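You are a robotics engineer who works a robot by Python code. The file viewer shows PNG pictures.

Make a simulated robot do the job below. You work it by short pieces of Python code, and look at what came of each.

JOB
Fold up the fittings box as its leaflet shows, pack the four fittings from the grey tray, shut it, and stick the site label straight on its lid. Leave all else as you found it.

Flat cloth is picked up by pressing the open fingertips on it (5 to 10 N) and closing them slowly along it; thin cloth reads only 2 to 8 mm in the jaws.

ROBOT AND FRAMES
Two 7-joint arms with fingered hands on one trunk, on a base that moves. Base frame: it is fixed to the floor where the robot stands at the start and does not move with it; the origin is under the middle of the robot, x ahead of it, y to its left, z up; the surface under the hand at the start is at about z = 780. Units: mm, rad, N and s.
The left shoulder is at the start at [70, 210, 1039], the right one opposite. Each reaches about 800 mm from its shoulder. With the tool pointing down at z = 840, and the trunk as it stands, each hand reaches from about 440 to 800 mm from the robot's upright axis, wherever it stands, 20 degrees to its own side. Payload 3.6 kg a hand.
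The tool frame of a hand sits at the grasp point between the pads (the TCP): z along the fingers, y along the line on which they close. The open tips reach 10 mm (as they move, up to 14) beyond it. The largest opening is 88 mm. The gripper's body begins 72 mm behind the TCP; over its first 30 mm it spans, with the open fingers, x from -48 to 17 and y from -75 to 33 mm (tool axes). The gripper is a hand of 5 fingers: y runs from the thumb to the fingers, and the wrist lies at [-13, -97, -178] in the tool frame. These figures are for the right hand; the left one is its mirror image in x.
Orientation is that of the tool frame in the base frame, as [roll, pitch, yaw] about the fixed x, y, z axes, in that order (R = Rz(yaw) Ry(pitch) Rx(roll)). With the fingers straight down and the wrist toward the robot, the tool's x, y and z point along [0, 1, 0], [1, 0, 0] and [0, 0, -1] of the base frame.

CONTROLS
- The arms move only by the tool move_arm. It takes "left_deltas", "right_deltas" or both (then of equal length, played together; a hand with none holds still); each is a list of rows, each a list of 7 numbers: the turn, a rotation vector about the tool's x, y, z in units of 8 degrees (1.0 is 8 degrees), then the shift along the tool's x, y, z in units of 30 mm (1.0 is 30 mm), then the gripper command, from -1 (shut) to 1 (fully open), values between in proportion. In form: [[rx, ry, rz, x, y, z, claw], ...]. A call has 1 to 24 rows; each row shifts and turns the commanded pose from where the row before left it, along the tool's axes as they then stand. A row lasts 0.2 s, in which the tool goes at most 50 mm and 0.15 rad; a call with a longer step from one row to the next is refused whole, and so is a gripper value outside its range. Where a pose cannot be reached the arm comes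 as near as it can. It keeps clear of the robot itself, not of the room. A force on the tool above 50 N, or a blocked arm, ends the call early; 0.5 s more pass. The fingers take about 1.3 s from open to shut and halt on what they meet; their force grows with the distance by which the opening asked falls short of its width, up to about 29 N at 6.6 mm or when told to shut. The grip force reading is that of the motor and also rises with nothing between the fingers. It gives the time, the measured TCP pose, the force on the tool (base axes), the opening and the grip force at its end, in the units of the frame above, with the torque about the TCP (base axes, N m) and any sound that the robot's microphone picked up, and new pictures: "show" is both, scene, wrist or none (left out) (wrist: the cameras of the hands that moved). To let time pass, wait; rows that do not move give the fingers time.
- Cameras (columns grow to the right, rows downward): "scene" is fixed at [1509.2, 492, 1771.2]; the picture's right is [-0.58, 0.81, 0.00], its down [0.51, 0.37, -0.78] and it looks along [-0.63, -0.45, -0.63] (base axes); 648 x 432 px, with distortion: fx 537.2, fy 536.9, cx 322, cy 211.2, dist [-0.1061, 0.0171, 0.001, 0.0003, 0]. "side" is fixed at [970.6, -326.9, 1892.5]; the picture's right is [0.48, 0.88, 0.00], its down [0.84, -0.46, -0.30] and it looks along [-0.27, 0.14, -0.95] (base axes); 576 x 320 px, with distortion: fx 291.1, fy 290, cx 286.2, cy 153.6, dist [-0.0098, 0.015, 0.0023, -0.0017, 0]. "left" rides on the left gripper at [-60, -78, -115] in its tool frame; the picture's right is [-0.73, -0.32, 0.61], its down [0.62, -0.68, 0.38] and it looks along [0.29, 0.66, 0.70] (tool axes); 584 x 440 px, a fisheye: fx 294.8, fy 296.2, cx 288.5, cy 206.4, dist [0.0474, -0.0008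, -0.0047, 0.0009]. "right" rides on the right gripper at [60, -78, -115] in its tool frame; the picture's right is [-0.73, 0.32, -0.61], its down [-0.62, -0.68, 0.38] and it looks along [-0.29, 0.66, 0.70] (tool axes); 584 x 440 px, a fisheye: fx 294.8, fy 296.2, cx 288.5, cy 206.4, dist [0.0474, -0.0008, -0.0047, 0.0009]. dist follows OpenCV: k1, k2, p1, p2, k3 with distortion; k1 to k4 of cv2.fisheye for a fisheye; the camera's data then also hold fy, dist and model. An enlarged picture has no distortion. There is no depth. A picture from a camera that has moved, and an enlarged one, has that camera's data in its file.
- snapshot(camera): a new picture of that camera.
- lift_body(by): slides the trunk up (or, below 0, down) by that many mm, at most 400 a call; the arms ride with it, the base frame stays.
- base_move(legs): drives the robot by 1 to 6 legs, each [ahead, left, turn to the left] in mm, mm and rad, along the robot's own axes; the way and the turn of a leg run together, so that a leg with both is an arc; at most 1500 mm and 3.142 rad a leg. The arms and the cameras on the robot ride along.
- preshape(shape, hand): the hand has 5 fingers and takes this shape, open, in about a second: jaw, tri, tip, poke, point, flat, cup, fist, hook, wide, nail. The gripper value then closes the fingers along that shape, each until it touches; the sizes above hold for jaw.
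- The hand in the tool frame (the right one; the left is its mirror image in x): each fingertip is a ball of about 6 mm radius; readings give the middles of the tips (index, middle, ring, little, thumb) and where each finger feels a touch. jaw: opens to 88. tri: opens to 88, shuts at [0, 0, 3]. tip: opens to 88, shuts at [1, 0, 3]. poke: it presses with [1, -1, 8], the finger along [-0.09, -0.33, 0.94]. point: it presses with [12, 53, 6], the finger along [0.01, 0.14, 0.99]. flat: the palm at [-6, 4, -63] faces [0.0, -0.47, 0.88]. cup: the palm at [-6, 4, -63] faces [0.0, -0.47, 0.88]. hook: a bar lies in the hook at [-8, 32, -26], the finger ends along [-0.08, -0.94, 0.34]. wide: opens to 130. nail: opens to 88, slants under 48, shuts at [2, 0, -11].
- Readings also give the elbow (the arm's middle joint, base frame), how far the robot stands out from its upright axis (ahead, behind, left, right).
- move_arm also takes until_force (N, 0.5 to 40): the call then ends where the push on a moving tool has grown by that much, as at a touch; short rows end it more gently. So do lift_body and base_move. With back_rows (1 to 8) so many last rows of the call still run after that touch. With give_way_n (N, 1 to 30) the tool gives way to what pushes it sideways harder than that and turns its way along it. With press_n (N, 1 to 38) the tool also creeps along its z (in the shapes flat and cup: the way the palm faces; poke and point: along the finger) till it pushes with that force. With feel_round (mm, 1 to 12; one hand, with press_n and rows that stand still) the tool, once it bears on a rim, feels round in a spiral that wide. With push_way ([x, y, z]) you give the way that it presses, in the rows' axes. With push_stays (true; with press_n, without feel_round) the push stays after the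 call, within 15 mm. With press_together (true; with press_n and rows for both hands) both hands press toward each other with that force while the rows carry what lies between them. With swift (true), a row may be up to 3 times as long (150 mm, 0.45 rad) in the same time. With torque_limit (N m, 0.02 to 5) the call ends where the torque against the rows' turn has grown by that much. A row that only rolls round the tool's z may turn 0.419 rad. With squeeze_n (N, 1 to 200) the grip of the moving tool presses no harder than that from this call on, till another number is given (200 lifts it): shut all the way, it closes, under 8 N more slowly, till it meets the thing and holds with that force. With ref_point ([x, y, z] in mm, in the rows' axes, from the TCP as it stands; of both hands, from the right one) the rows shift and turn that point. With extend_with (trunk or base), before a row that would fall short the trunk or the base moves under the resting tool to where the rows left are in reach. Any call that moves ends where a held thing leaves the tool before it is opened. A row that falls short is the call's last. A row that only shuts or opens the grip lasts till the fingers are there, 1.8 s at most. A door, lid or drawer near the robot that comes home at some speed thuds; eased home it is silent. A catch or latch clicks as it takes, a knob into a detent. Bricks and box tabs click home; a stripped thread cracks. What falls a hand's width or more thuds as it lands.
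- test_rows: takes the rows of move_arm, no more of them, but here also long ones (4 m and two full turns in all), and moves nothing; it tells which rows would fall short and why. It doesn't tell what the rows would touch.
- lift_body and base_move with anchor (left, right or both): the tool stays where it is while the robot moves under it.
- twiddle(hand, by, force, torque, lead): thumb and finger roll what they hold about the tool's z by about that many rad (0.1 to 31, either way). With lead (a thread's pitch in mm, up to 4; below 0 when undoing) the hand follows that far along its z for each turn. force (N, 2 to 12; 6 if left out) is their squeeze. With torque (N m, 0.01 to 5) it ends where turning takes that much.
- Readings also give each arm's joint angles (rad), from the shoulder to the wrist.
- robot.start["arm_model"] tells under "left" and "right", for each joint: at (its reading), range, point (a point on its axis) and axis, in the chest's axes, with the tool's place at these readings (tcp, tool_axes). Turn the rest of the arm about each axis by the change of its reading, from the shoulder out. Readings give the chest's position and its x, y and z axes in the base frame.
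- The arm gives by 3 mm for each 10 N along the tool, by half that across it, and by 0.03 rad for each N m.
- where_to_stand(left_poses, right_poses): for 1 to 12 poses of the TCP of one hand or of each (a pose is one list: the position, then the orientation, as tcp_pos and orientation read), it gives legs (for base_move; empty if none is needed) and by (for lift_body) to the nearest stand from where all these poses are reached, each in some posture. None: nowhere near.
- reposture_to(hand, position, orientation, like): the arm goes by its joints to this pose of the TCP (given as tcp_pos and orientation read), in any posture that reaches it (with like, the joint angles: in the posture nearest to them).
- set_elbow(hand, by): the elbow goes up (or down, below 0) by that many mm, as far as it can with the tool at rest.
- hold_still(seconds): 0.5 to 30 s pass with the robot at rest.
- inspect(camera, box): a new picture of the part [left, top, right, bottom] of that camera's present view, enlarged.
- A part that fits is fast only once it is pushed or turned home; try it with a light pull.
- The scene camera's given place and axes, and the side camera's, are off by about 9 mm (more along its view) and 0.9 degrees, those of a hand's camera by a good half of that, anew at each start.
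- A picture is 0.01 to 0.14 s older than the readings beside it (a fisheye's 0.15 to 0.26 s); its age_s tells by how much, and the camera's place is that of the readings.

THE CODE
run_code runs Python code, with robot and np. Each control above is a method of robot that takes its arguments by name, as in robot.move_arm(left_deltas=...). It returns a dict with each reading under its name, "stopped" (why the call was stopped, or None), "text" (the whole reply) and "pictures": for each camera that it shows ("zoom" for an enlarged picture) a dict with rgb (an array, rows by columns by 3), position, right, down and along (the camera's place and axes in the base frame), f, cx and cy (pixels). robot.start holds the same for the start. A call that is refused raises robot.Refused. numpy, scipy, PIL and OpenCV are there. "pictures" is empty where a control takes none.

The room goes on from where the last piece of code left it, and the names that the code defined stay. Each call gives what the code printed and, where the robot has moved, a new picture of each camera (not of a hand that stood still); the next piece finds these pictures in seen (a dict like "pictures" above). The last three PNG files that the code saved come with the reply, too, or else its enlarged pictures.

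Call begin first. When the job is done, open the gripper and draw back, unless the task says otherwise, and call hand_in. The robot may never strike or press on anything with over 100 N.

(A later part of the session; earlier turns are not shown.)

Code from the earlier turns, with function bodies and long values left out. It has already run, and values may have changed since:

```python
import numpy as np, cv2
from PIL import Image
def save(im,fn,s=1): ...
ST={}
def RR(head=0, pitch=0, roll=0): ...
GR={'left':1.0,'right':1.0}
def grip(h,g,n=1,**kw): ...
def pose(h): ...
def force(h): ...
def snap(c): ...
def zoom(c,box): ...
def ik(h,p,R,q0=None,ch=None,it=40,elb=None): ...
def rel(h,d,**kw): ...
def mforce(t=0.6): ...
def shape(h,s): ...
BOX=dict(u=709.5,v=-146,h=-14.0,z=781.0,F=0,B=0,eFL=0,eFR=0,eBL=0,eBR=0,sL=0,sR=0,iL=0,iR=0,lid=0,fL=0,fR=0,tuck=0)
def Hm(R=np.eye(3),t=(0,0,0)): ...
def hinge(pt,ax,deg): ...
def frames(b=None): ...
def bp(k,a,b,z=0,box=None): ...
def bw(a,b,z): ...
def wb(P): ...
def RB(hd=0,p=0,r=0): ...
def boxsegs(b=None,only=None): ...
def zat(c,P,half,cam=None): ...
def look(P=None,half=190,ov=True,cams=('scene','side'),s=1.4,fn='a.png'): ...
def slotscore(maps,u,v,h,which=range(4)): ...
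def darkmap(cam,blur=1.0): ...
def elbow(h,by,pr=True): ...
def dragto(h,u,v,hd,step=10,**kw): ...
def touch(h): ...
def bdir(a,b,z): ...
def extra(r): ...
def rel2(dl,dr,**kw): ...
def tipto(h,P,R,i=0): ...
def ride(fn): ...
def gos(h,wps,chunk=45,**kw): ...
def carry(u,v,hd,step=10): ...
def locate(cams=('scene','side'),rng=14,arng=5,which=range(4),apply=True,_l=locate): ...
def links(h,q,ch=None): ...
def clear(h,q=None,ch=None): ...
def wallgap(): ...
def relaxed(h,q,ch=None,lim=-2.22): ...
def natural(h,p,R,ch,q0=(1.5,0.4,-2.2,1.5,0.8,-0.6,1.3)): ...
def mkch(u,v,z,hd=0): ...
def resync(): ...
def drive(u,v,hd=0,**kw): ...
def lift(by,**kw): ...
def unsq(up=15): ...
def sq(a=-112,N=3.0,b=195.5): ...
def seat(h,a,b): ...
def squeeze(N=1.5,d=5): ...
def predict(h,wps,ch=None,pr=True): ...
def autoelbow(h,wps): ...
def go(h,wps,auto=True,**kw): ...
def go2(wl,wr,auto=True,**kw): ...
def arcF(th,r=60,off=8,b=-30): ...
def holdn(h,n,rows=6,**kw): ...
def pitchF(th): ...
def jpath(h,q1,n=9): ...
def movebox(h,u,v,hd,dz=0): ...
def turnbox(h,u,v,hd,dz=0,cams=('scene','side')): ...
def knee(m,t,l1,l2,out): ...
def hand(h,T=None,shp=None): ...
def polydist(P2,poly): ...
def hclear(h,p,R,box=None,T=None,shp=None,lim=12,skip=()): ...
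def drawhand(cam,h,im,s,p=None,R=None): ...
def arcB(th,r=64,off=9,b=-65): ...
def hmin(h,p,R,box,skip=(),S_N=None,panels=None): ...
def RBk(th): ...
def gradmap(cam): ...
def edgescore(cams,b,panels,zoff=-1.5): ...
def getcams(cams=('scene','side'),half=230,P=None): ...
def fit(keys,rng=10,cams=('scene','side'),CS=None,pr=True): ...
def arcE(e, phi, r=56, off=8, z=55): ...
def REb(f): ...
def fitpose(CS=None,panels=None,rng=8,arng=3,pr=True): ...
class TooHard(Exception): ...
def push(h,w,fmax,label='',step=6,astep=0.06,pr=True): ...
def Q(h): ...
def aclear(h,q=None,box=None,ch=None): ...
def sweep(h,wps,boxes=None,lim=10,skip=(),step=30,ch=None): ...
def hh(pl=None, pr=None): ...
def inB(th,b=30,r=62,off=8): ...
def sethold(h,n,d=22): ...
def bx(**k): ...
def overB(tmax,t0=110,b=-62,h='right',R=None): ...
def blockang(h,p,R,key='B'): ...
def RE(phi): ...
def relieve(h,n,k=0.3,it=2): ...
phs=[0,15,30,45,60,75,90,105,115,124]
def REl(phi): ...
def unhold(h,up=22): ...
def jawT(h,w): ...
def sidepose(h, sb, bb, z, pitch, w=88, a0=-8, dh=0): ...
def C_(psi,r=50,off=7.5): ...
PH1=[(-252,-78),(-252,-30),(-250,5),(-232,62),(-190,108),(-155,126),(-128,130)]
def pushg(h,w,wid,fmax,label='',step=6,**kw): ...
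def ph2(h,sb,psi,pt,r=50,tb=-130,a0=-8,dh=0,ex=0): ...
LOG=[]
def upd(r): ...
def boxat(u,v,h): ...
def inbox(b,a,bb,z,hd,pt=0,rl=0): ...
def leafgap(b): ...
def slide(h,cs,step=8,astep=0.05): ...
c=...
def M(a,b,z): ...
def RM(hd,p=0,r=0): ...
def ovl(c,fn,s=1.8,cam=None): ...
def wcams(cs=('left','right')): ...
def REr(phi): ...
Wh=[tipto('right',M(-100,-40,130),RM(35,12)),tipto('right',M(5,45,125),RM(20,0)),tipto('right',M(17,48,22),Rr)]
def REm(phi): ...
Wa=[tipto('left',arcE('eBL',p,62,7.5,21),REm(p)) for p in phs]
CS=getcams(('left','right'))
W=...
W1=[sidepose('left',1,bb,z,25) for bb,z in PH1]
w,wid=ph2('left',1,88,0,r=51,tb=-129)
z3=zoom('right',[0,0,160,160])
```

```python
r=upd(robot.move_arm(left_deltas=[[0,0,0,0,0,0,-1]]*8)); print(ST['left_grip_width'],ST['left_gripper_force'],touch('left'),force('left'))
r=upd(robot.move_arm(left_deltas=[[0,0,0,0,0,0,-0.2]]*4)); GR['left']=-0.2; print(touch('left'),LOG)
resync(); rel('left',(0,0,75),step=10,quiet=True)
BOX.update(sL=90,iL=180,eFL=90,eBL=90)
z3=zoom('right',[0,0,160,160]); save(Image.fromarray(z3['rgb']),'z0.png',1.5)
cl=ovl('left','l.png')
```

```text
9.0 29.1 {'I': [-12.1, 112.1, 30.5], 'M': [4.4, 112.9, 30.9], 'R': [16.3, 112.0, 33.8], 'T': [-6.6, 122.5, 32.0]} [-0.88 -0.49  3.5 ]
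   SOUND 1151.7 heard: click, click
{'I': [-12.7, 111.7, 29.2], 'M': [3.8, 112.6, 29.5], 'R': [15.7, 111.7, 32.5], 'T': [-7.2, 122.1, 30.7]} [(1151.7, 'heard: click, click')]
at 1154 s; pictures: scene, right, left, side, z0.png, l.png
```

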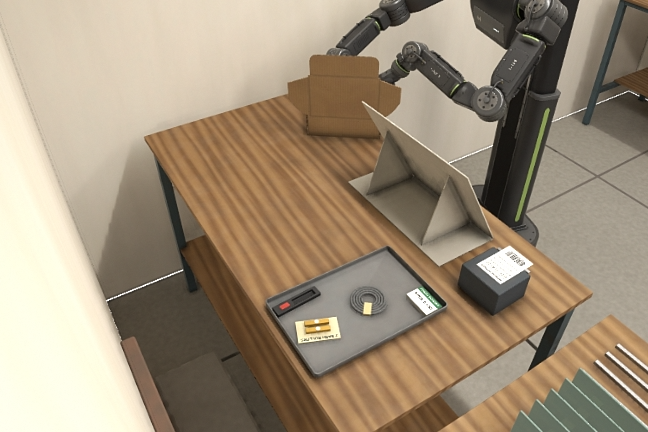

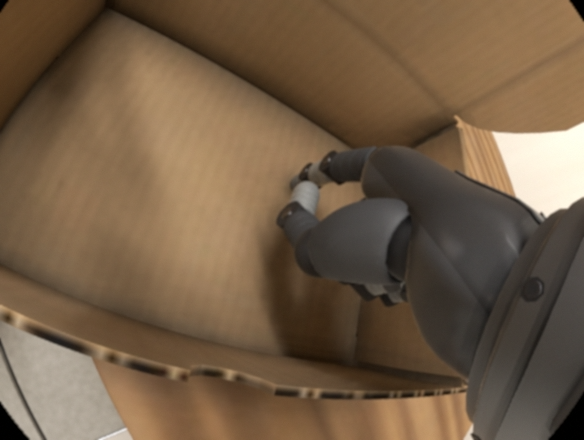

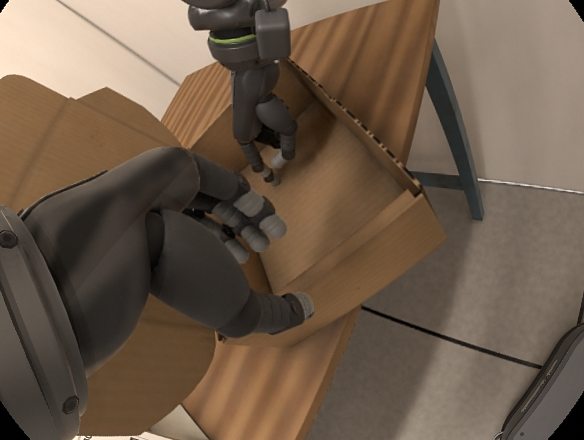

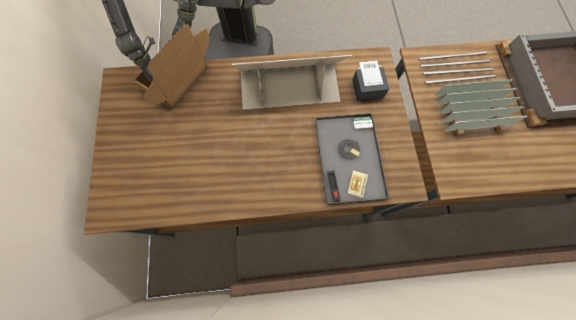

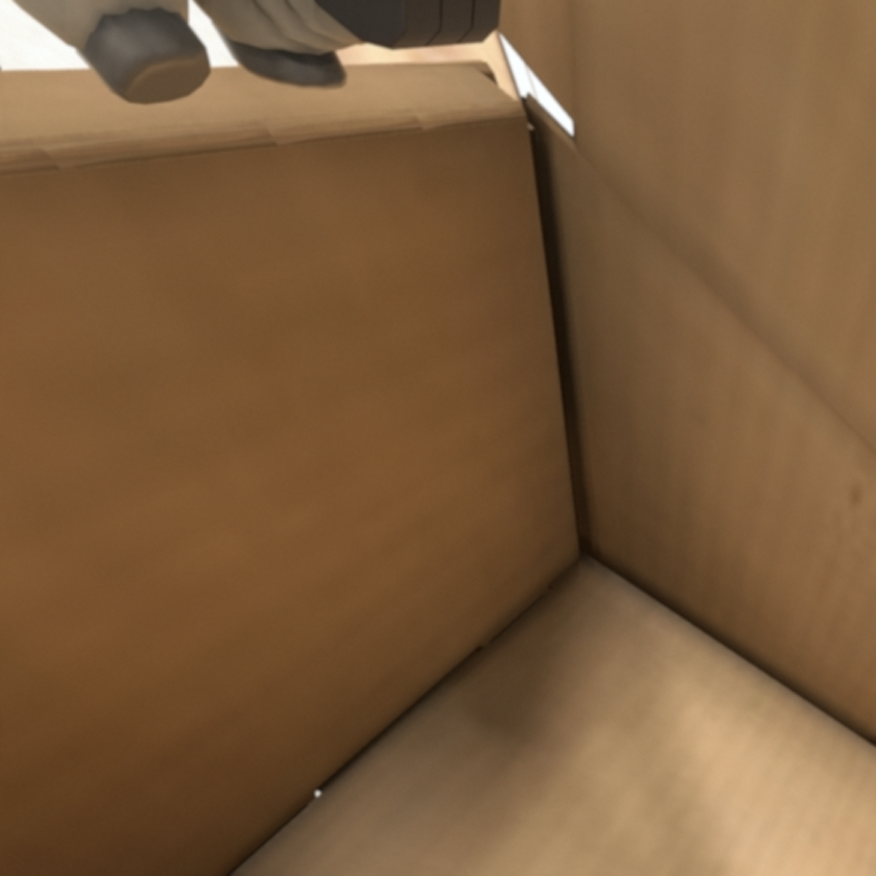

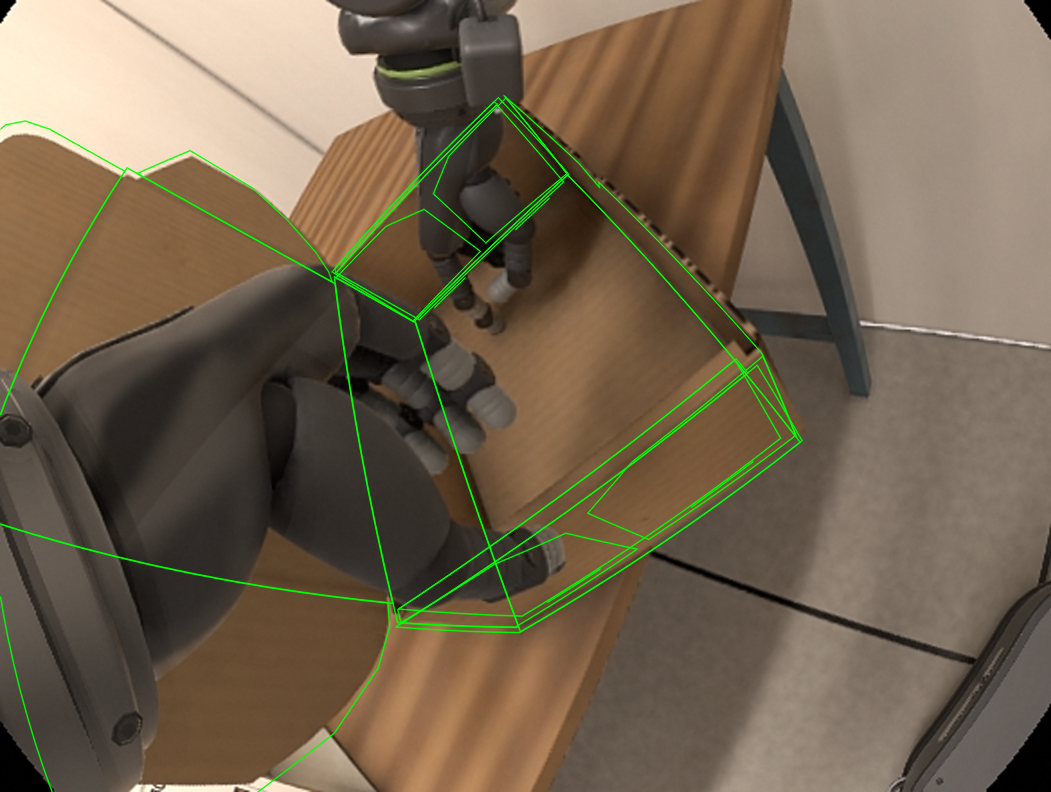

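```python
go('left',[(pose('left')[0]+bdir(-10,90,25),RM(88,20))],quiet=True)
shape('left','point')
CS=getcams(('scene','side','left','right')); fitpose(CS,rng=4,arng=2); fit([('F',5),('B',5),('lid',6),('sL',5)],CS=CS)
def flapbox(k,phi,comp=13):
    b=dict(BOX); b[k]=phi; b['lid']=LID0+comp*np.cos(np.radians(phi))*min(1,max(phi,0)/30)*(1 if phi<90 else 0.6); return b
def flappt(k,phi,r=50,off=7.5,af=219,comp=13):
    s=1 if k=='fL' else -1
    return bp(k,af,s*(111.5+r),-off,flapbox(k,phi,comp))
LID0=BOX['lid']
phs=[0,15,30,45,60,75,90,102,112,120]
W=[tipto('left',M(40,-232,145),RM(94,25)),tipto('left',M(112,-228,142),RM(100,25)),tipto('left',flappt('fL',-12,54,12),RM(104,25))]
Wa=[tipto('left',flappt('fL',p),REm(p)) for p in phs]
sweep('left',W+Wa,boxes=[{}]*3+[flapbox('fL',p) for p in phs],lim=9); print([hh(w,None)[0] for w in W+Wa])
print([wb(flappt('fL',p)).round().tolist() for p in phs])
print(hclear('right',*pose('right'),box={**flapbox('fL',40),'lid':20},lim=25,skip=('bot','F')),hclear('right',*pose('right'),box=flapbox('fL',120),lim=25,skip=('bot','F')))
```

```text
pose [ 267.7  -318.04   52.48] [np.float64(68.3), np.float64(68.6), np.float64(68.6)]
{'F': (88.1, [91.0, 86.0, 89.0, 89.0]), 'B': (87.0, [88.0, 87.0, 83.0, 83.0]), 'lid': (-0.4, [1.0, -0.0, -1.0, 1.0]), 'sL': (90.0, [91.0, 90.0, 89.0, 95.0])}
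0 [0.1, 1.01, -0.99, 2.48, -0.33, -0.9, 1.11] e0.000 [199, 529, 233] (216, 'fL') {}
1 [0.14, 1.28, -0.9, 2.34, -0.22, -0.49, 1.22] e0.000 [142, 621, 196] (218, 'fL') {}
2 [0.48, 1.13, -1.08, 2.15, 0.13, -0.43, 0.91] e0.000 [105, 619, 170] (157, 'fL') {}
3 [0.4, 1.06, -1.02, 2.21, 0.03, -0.58, 0.98] e0.000 [121, 605, 176] (150, 'fL') {'Id/fL': -1, 'Im/fL': 0, 'Ip/fL': 1, 'Td/fL': 8}
4 [0.36, 0.98, -1.01, 2.25, -0.05, -0.72, 1.01] e0.000 [140, 588, 184] (155, 'fL') {'Id/fL': -1, 'Im/fL': 3, 'Ip/fL': 8}
5 [0.33, 0.89, -1.02, 2.27, -0.13, -0.84, 1.02] e0.000 [157, 570, 188] (160, 'fL') {'Id/fL': -1, 'Im/fL': 5}
6 [0.32, 0.82, -1.02, 2.26, -0.18, -0.93, 1.03] e0.000 [166, 557, 191] (163, 'fL') {'Id/fL': -1, 'Im/fL': 6}
7 [0.32, 0.74, -1.03, 2.25, -0.22, -1.02, 1.03] e0.000 [173, 545, 194] (166, 'fL') {'Id/fL': -1, 'Im/fL': 6}
8 [0.33, 0.66, -1.03, 2.22, -0.26, -1.11, 1.04] e0.000 [179, 533, 196] (169, 'fL') {'Id/fL': -1, 'Im/fL': 6}
9 [0.34, 0.58, -1.02, 2.19, -0.29, -1.19, 1.04] e0.000 [183, 523, 197] (172, 'fL') {'Id/fL': -1, 'Im/fL': 6}
10 [0.35, 0.52, -1.02, 2.15, -0.33, -1.25, 1.05] e0.000 [184, 512, 196] (172, 'fL') {'Id/fL': -1, 'Im/fL': 7}
11 [0.36, 0.47, -1.01, 2.12, -0.35, -1.29, 1.06] e0.000 [184, 500, 195] (169, 'fL') {'Id/fL': -1, 'Im/fL': 7}
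12 [0.37, 0.44, -1.01, 2.09, -0.37, -1.32, 1.07] e0.001 [184, 492, 194] (165, 'fL') {'Id/fL': -1, 'Im/fL': 7}
[203, 245, 201, 188, 172, 157, 146, 135, 125, 117, 112, 111, 111]
[[94.0, 162.0, 139.0], [74.0, 162.0, 140.0], [56.0, 159.0, 137.0], [47.0, 152.0, 137.0], [40.0, 143.0, 138.0], [37.0, 132.0, 140.0], [37.0, 119.0, 143.0], [38.0, 108.0, 144.0], [41.0, 100.0, 145.0], [44.0, 93.0, 145.0]]
{'Id/bot': -2, 'Id/table': 1, 'Im/bot': 14, 'Tb/F': 15, 'Mm/bot': 21, 'Mp/bot': 21, 'Tp/F': 21, 'Lp/iR': 22, 'Lm/iR': 22, 'Lp/rR': 23, 'palm/iR': 23, 'Rp/bot': 24, 'Td/bot': 24, 'Rm/bot': 24, 'palm/rR': 24} {'Id/bot': -2, 'Id/table': 1, 'Im/bot': 14, 'Tb/F': 15, 'Mm/bot': 21, 'Mp/bot': 21, 'Tp/F': 21, 'Lp/iR': 22, 'Lm/iR': 22, 'Lp/rR': 23, 'palm/iR': 23, 'Rp/bot': 24, 'Td/bot': 24, 'Rm/bot': 24, 'palm/rR': 24}
at 1157 s; pictures: scene, left, side
```

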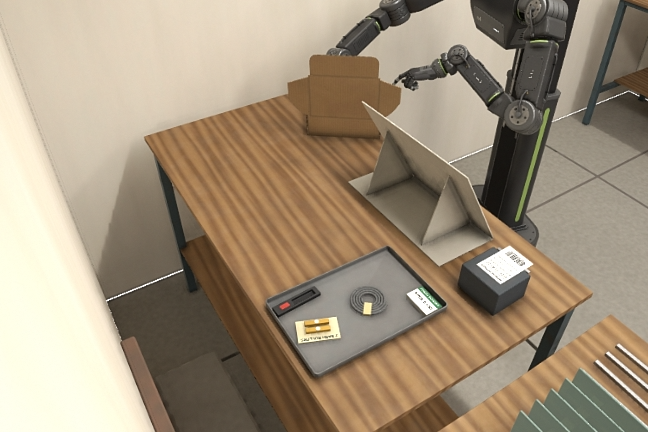

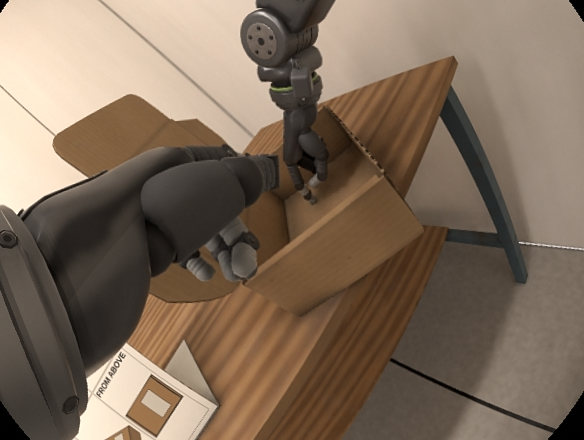

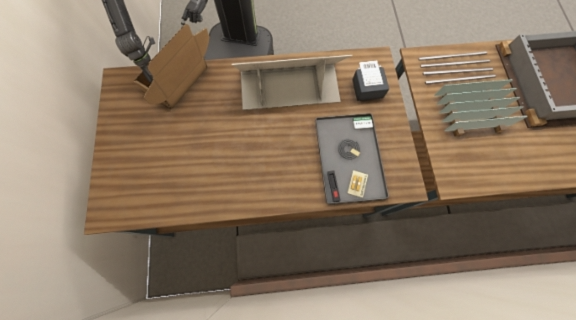

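```python
print(GR, ST['left_shape'], ST['left_fingertips'])
upd(robot.hold_still(seconds=1.0)); print(ST['left_fingertips'],touch('left'))
c=snap('left'); save(Image.fromarray(c['rgb']),'l.png')
```

```text
{'left': 1.0, 'right': 1.0} point [[-12.5, 53.2, -1.1], [8.3, -5.9, -46.6], [20.9, -8.6, -47.4], [31.9, -8.7, -50.3], [-15.9, 27.1, -22.0]]
[[-12.4, 52.8, 0.2], [8.0, -6.7, -48.1], [21.7, -8.5, -52.9], [30.6, -7.8, -56.7], [-15.2, 26.0, -23.3]] {}
Traceback (most recent call last):
  File "code160", line 3, in <module>
    c=snap('left'); save(Image.fromarray(c['rgb']),'l.png')
                    ~~~~^^^^^^^^^^^^^^^^^^^^^^^^^^^^^^^^^^^
TypeError: a bytes-like object is required, not 'Image'
at 1158 s; pictures: scene, side
```

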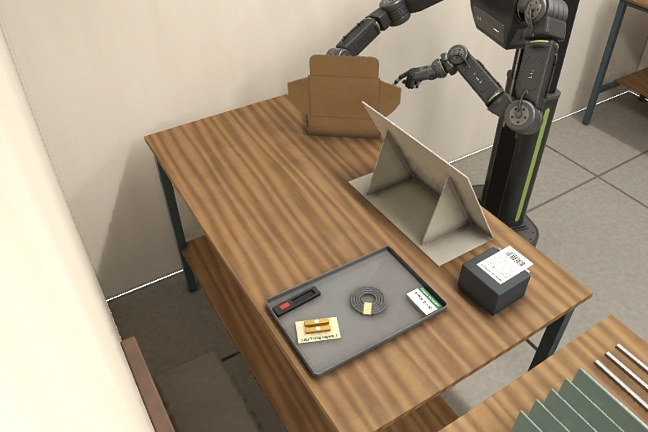

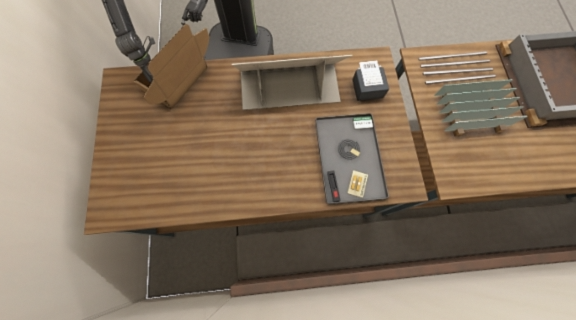

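```python
resync()
W=[tipto('left',M(40,-232,140),RM(94,25)),tipto('left',M(112,-228,142),RM(100,25)),tipto('left',flappt('fL',-12,54,12),RM(104,25))]
Wa=[tipto('left',flappt('fL',p),REm(p)) for p in phs]
go('left',W,quiet=True,step=18); print(Q('left'),clear('left'))
for p,w in list(zip(phs,Wa))[1:5]:
    push('left',w,5,'f%d'%p)
BOX.update(fL=58,lid=8); CS=getcams(); fit([('lid',15),('fL',25)],CS=CS); look(bw(40,60,150))
```

```text
[0.47, 1.13, -1.08, 2.15, 0.12, -0.43, 0.92] {'leaf': 105, 'wall': 620, 'table': 170}
f15 Fbox [ 1.67 -0.12 -0.16] {'I': [71.2, 158.1, 137.3]}
f30 Fbox [ 2.19  1.16 -0.14] {'I': [53.7, 156.2, 132.8]}
f45 Fbox [ 2.13  3.05 -0.3 ] {'I': [43.0, 149.4, 134.0]}
f60 Fbox [ 1.54  2.57 -1.18] {'I': [37.8, 139.9, 135.4]}
{'lid': (14.5, [18.0, 13.0]), 'fL': (52.9, [53.0, 54.0])}
at 1169 s; pictures: scene, right, left, side, a.png
```

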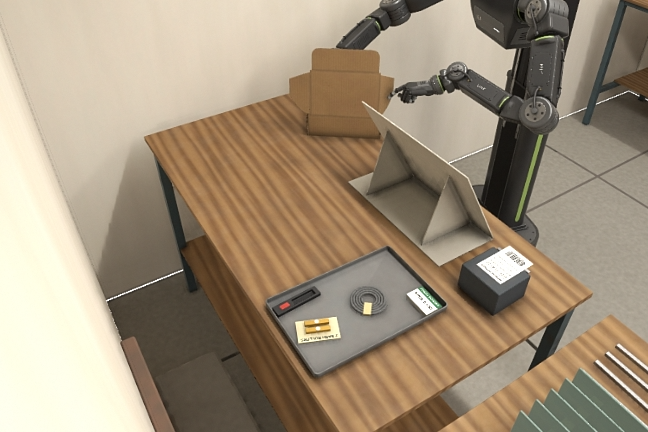

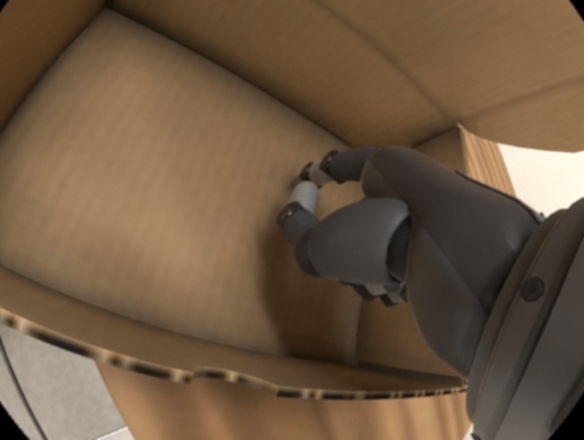

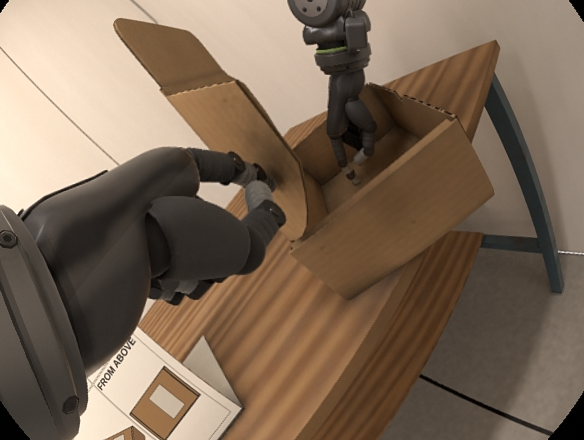

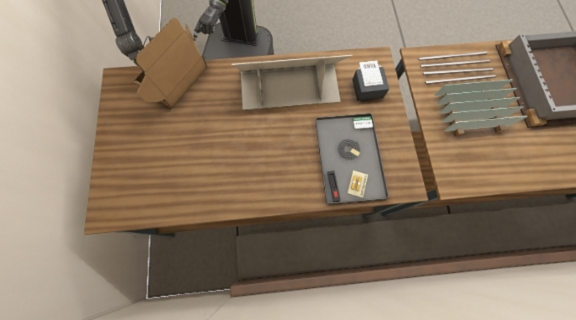

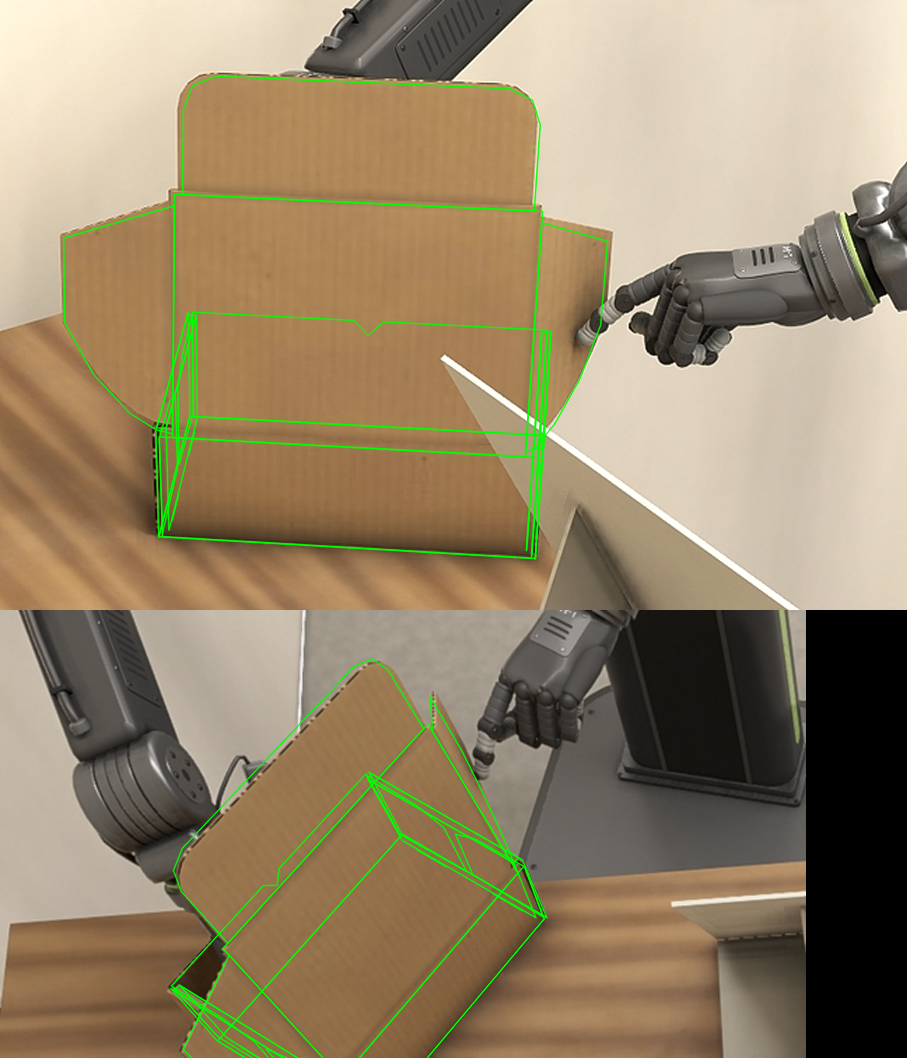

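```python
for p in (73,86,98,108,116):
    push('left',tipto('left',flappt('fL',p,54,af=222,comp=18),REm(p)),6,'f%d'%p)
BOX.update(fL=114,lid=0); CS=getcams(('scene','side','left')); fit([('lid',15),('fL',15)],CS=CS)
go('left',[tipto('left',flappt('fL',p,54,af=222,comp=0),REm(p)) for p in (100,85,70,55)],quiet=True,step=10); print(touch('left'))
BOX.update(fL=82,lid=0); CS=getcams(('scene','side','left')); fit([('lid',12),('fL',15),('B',5)],CS=CS); look(bw(40,60,150))
```

```text
f73 Fbox [ 1.47  2.12 -0.86] {'I': [29.4, 131.7, 138.1]}
f86 Fbox [ 0.44  2.13 -0.46] {'I': [29.5, 118.9, 143.0]}
f98 Fbox [-0.97  2.12  0.11] {'I': [40.1, 107.8, 145.6]}
f108 Fbox [-0.45  2.48 -0.3 ] {'I': [41.9, 98.2, 146.0]}
f116 Fbox [-0.81  2.75 -0.08] {'I': [42.8, 92.6, 144.0]}
{'lid': (4.9, [6.0, 4.0, 5.0]), 'fL': (120.7, [128.0, 127.0, 119.0])}
{}
{'lid': (5.1, [7.0, 5.0, 4.0]), 'fL': (90.4, [91.0, 67.0, 87.0]), 'B': (92.0, [92.0, 91.0, 82.0])}
at 1179 s; pictures: scene, right, left, side, a.png
```

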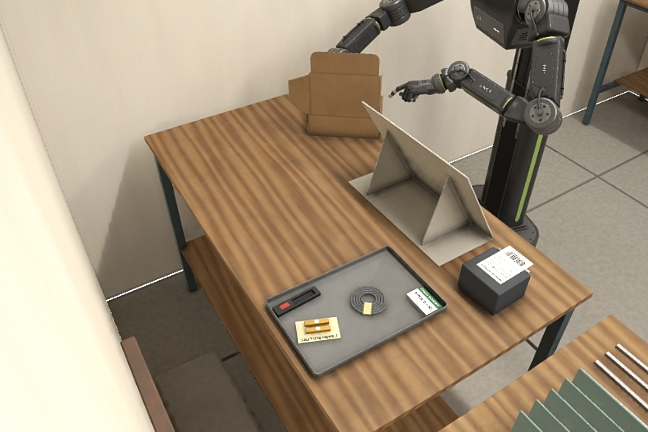

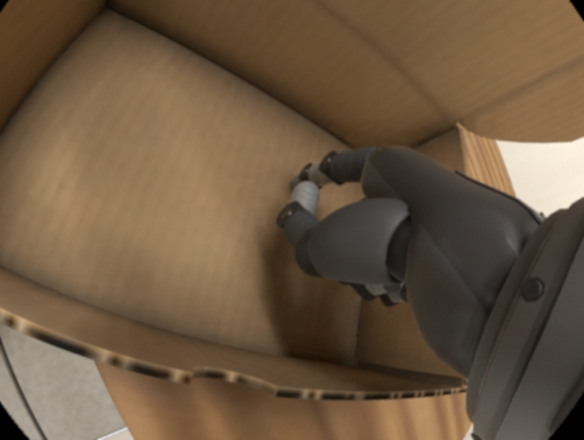

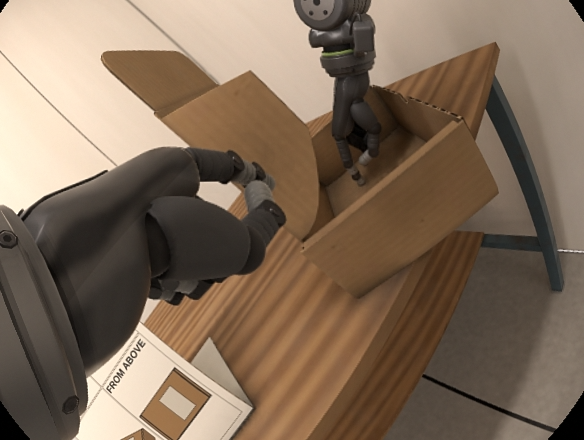

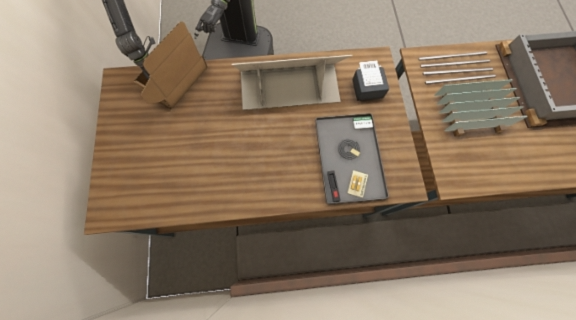

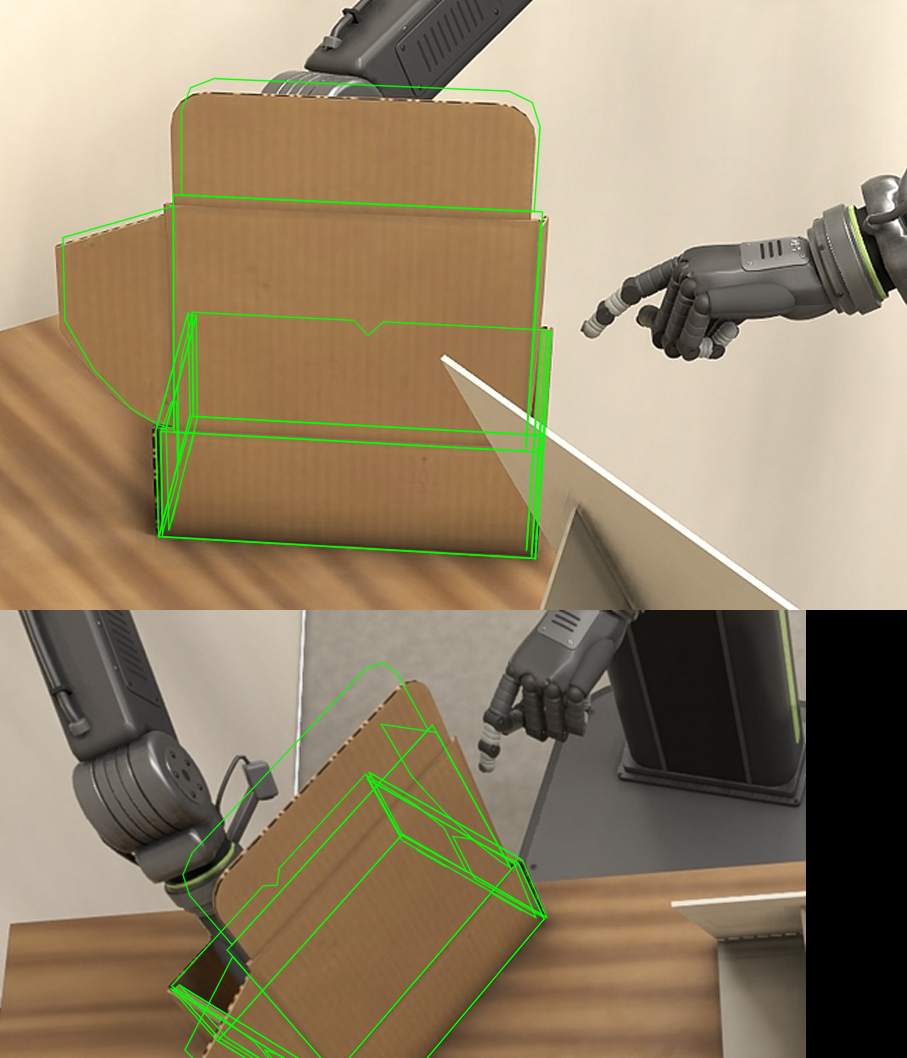

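```python
BOX.update(B=87,lid=5,fL=88)
go('left',[tipto('left',M(30,-215,140),RM(92,25)),(np.array([70,0,880.]),RR(-25,24,0))],quiet=True); print(Q('left'))
unhold('right')
go('right',[tipto('right',M(5,45,125),RM(20,0)),tipto('right',M(-60,10,150),RM(10,5))],quiet=True,auto=False)
shape('right','jaw'); grip('right',-0.1,n=3); resync()
CS=getcams(('scene','side','left','right')); fitpose(CS,rng=4,arng=2)
Wg=[inbox(BOX,-81,45,115,10,8),inbox(BOX,-81,45,52,10,7)]
sweep('right',Wg,lim=10)
q=np.array(ST['right_joint angles'])
for w in Wg: q,e=ik('right',*w,q,it=100)
for c in [(268,-318,52),(275,-330,30),(282,-340,10),(288,-345,-10),(290,-350,-32)]:
    b=boxat(*c); w=inbox(b,-81,45,52,10,7)
    q,e=ik('right',*w,q,it=100); print('  ',c,np.round(q,2),round(e,3),clear('right',q),aclear('right',q,b),leafgap(b),hh(None,w))
```

```text
[-0.29, 1.25, -0.84, 2.5, -0.72, -0.99, 1.58]
unhold [ 0.84 -0.18  2.8 ]
pose [ 266.65 -319.27   51.9 ] [np.float64(78.8), np.float64(79.6), np.float64(79.9)]
0 [1.06, 0.78, -1.35, 1.55, 1.8, -0.81, -0.87] e0.000 [320, 79, 193] (181, 'F') {}
1 [0.96, 0.71, -1.37, 1.41, 1.8, -0.76, -1.0] e0.000 [310, 95, 132] (129, 'F') {}
   (268, -318, 52) [ 0.97  0.7  -1.37  1.4   1.81 -0.76 -1.  ] 0.0 {'leaf': 308, 'wall': 108, 'table': 132} (129, 'F') 147 (291, 'Id', 'Ip')
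   (275, -330, 30) [ 1.01  0.75 -1.52  1.64  1.17 -0.5  -0.05] 0.0 {'leaf': 287, 'wall': 101, 'table': 137} (129, 'F') 149 (280, 'Id', 'Ip')
   (282, -340, 10) [ 0.83  0.66 -1.33  1.72  0.55 -0.75  0.63] 0.0 {'leaf': 263, 'wall': 121, 'table': 139} (129, 'F') 170 (236, 'Id', 'cam')
   (288, -345, -10) [ 0.74  0.47 -1.23  1.68  0.23 -1.06  0.98] 0.0 {'leaf': 236, 'wall': 164, 'table': 136} (129, 'F') 177 (174, 'Id', 'cam')
   (290, -350, -32) [ 0.73  0.23 -1.17  1.49  0.03 -1.33  1.25] 0.0 {'leaf': 181, 'wall': 227, 'table': 130} (129, 'F') 169 (140, 'Id', 'cam')
at 1191 s; pictures: scene, right, left, side, 1646_zoom.png, 1648_zoom.png
```

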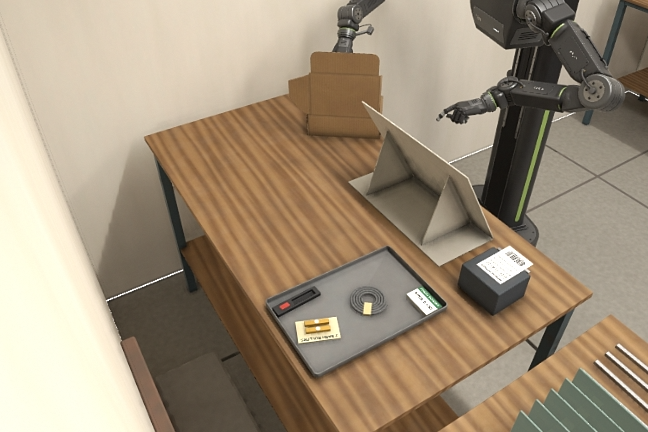

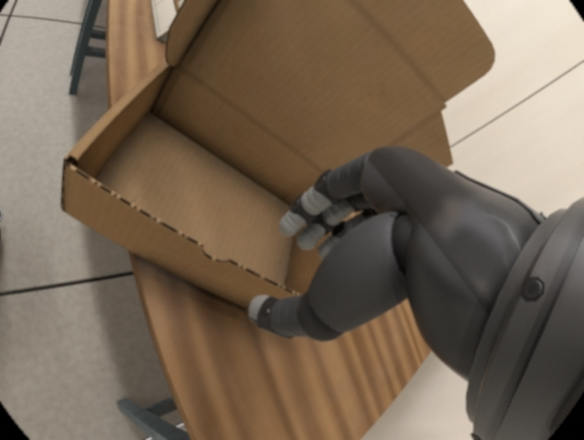

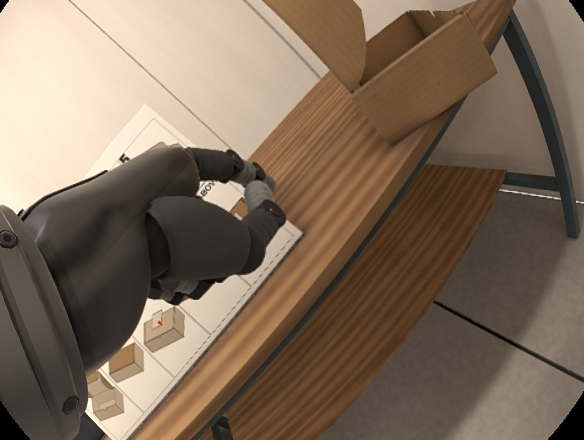

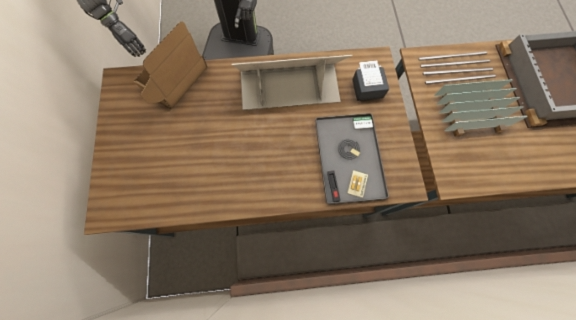

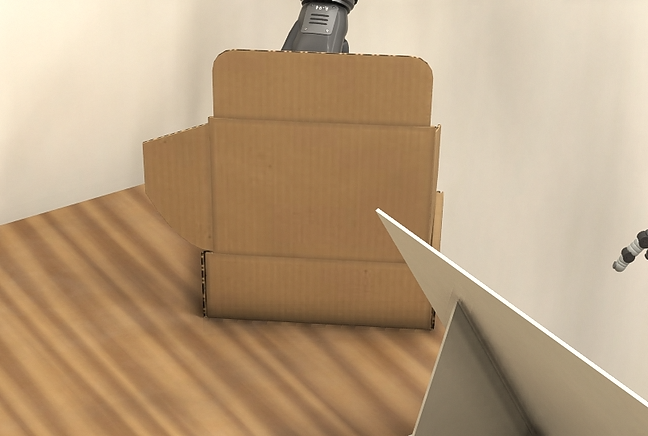

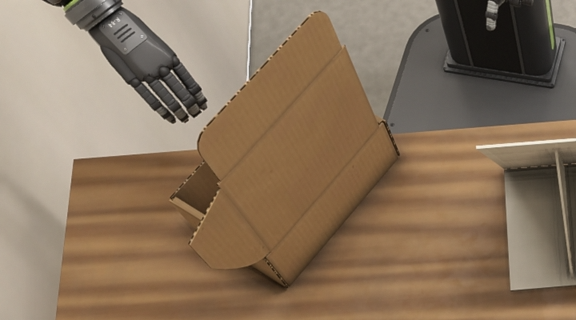

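```python
Wg=[inbox(BOX,-81,52,115,10,9),inbox(BOX,-81,52,52,10,9)]
go('right',Wg,quiet=True,step=15,auto=False)
grip('right',-1,n=3); print(ST['right_grip_width'],touch('right'),force('right')); resync()
def slide(h,cs,step=8,astep=0.05):
    W=[movebox(h,*c,0) for c in cs]; go(h,W,quiet=True,step=step,astep=astep,auto=False); BOX.update(u=cs[-1][0],v=cs[-1][1],h=cs[-1][2]); print(force(h),Q(h),clear(h))
slide('right',[(275,-325,40),(283,-330,25),(290,-335,10)])
CS=getcams(('scene','side','left','right')); fitpose(CS,arng=6)
slide('right',[(294,-338,-5),(297,-340,-20),(298,-340,-36)])
CS=getcams(('scene','side','left','right')); fitpose(CS,arng=6); look()
```

```text
0.0 {'I': [-79.7, 57.8, 50.3], 'M': [-80.7, 45.5, 51.1], 'R': [-80.2, 30.6, 52.4], 'T': [-81.9, 53.2, 50.6]} [-0.74  0.44 -0.6 ]
[-0.47 -0.42  2.  ] [0.77, 0.62, -1.26, 1.72, 0.49, -0.76, 0.61] {'leaf': 250, 'wall': 130, 'table': 138}
pose [ 288.59 -331.6    10.3 ] [np.float64(101.7), np.float64(101.8), np.float64(101.7)]
[ 0.9   0.18 -0.3 ] [0.7, 0.12, -1.1, 1.38, -0.09, -1.36, 1.26] {'leaf': 153, 'wall': 259, 'table': 128}
pose [ 300.02 -341.    -35.92] [np.float64(112.0), np.float64(112.0), np.float64(112.0)]
at 1205 s; pictures: scene, right, side, a.png
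```

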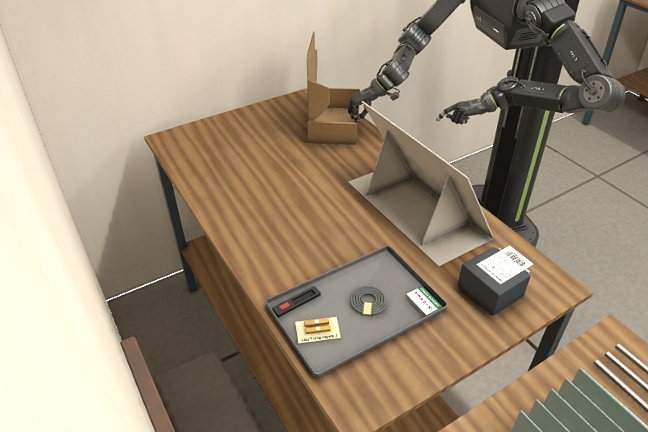

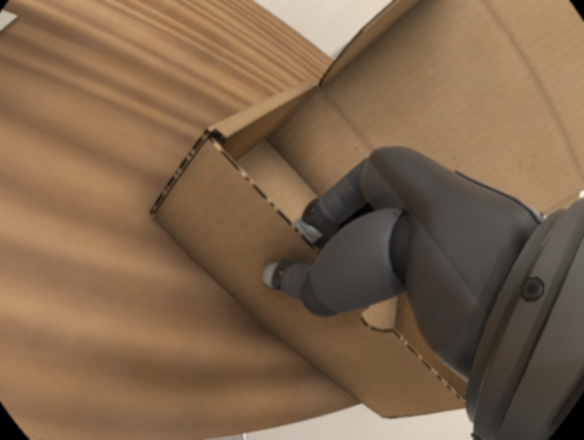

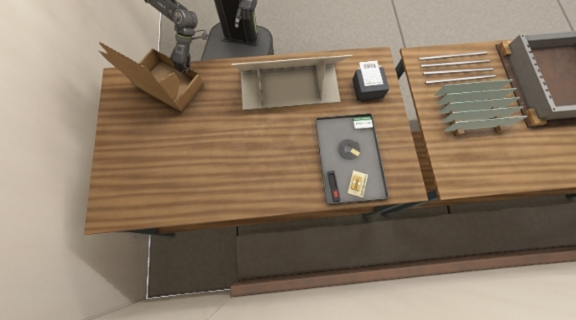

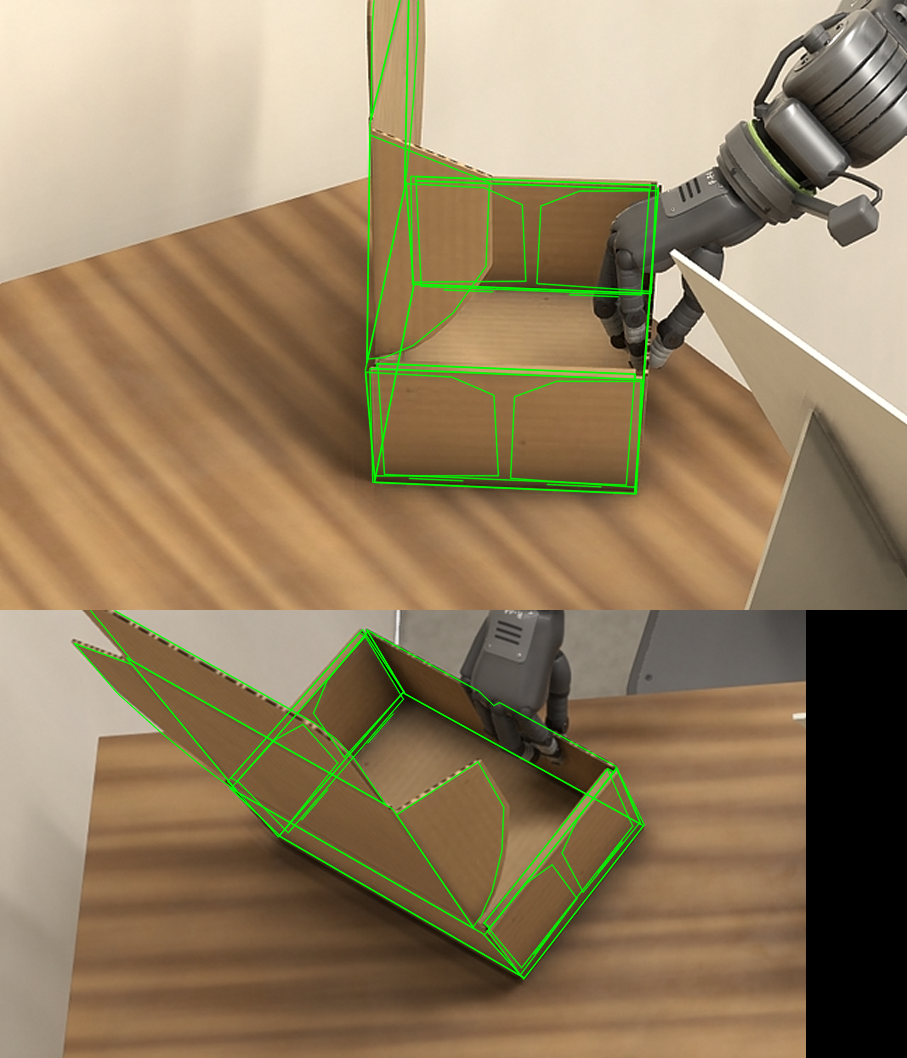

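```python
grip('right',-0.1,n=3); resync()
p,R=pose('right')
Wg=[(p+[0,0,62],R),inbox(BOX,-50,-70,118,55,8),inbox(BOX,-18,-119,112,96,3),inbox(BOX,-18,-119,38,96,2)]
sweep('right',Wg,lim=10)
go('right',Wg,quiet=True,step=15,auto=False)
grip('right',-1,n=3); print(ST['right_grip_width'],touch('right'),force('right')); resync()
CS=getcams(('scene','side','left','right')); fitpose(CS,arng=6)
slide('right',[(303,-336,-52),(308,-330,-68),(312,-325,-85)])
grip('right',-0.1,n=6); upd(robot.hold_still(seconds=1.5)); print(LOG); resync()
rel('right',(0,0,75),step=10,quiet=True,auto=False)
CS=getcams(('scene','side','left','right')); fitpose(CS,arng=6); fit([('F',5),('lid',6),('fL',12),('sL',5),('sR',5)],CS=CS); look()
```

```text
0 [0.46, -0.16, -0.58, 1.52, -0.43, -1.4, 0.76] e0.001 [160, 255, 148] (146, 'F') {}
1 [0.43, 0.37, -0.42, 1.74, 0.62, -1.18, -0.11] e0.000 [206, 180, 190] (150, 'tuck') {}
2 [0.73, 0.47, -0.5, 1.25, 1.28, -1.4, -1.04] e0.000 [334, 143, 195] (72, 'fR') {}
3 [0.69, 0.41, -0.53, 1.06, 1.25, -1.28, -1.2] e0.000 [373, 148, 122] (37, 'fR') {}
0.0 {'I': [-24.4, -117.6, 34.3], 'M': [-8.9, -119.3, 33.5], 'R': [4.7, -119.2, 38.1], 'T': [-19.7, -127.7, 33.5]} [-1.05  0.41 -0.1 ]
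pose [ 305.69 -345.27  -39.44] [np.float64(124.0), np.float64(123.9), np.float64(123.9)]
[0.09 0.04 0.2 ] [0.46, 0.45, -0.8, 1.69, 0.46, -1.04, 0.29] {'leaf': 268, 'wall': 171, 'table': 131}
[(1151.7, 'heard: click, click')]
pose [ 310.28 -321.77  -83.89] [np.float64(118.7), np.float64(117.8), np.float64(118.7)]
{'F': (87.9, [88.0, 88.0, 85.0, 91.0]), 'lid': (6.1, [7.0, 6.0, 6.0, 6.0]), 'fL': (88.0, [89.0, 85.0, 83.0, 76.0]), 'sL': (90.4, [91.0, 89.0, 94.0, 90.0]), 'sR': (89.8, [87.0, 90.0, 91.0, 91.0])}
at 1227 s; pictures: scene, right, side, a.png
```

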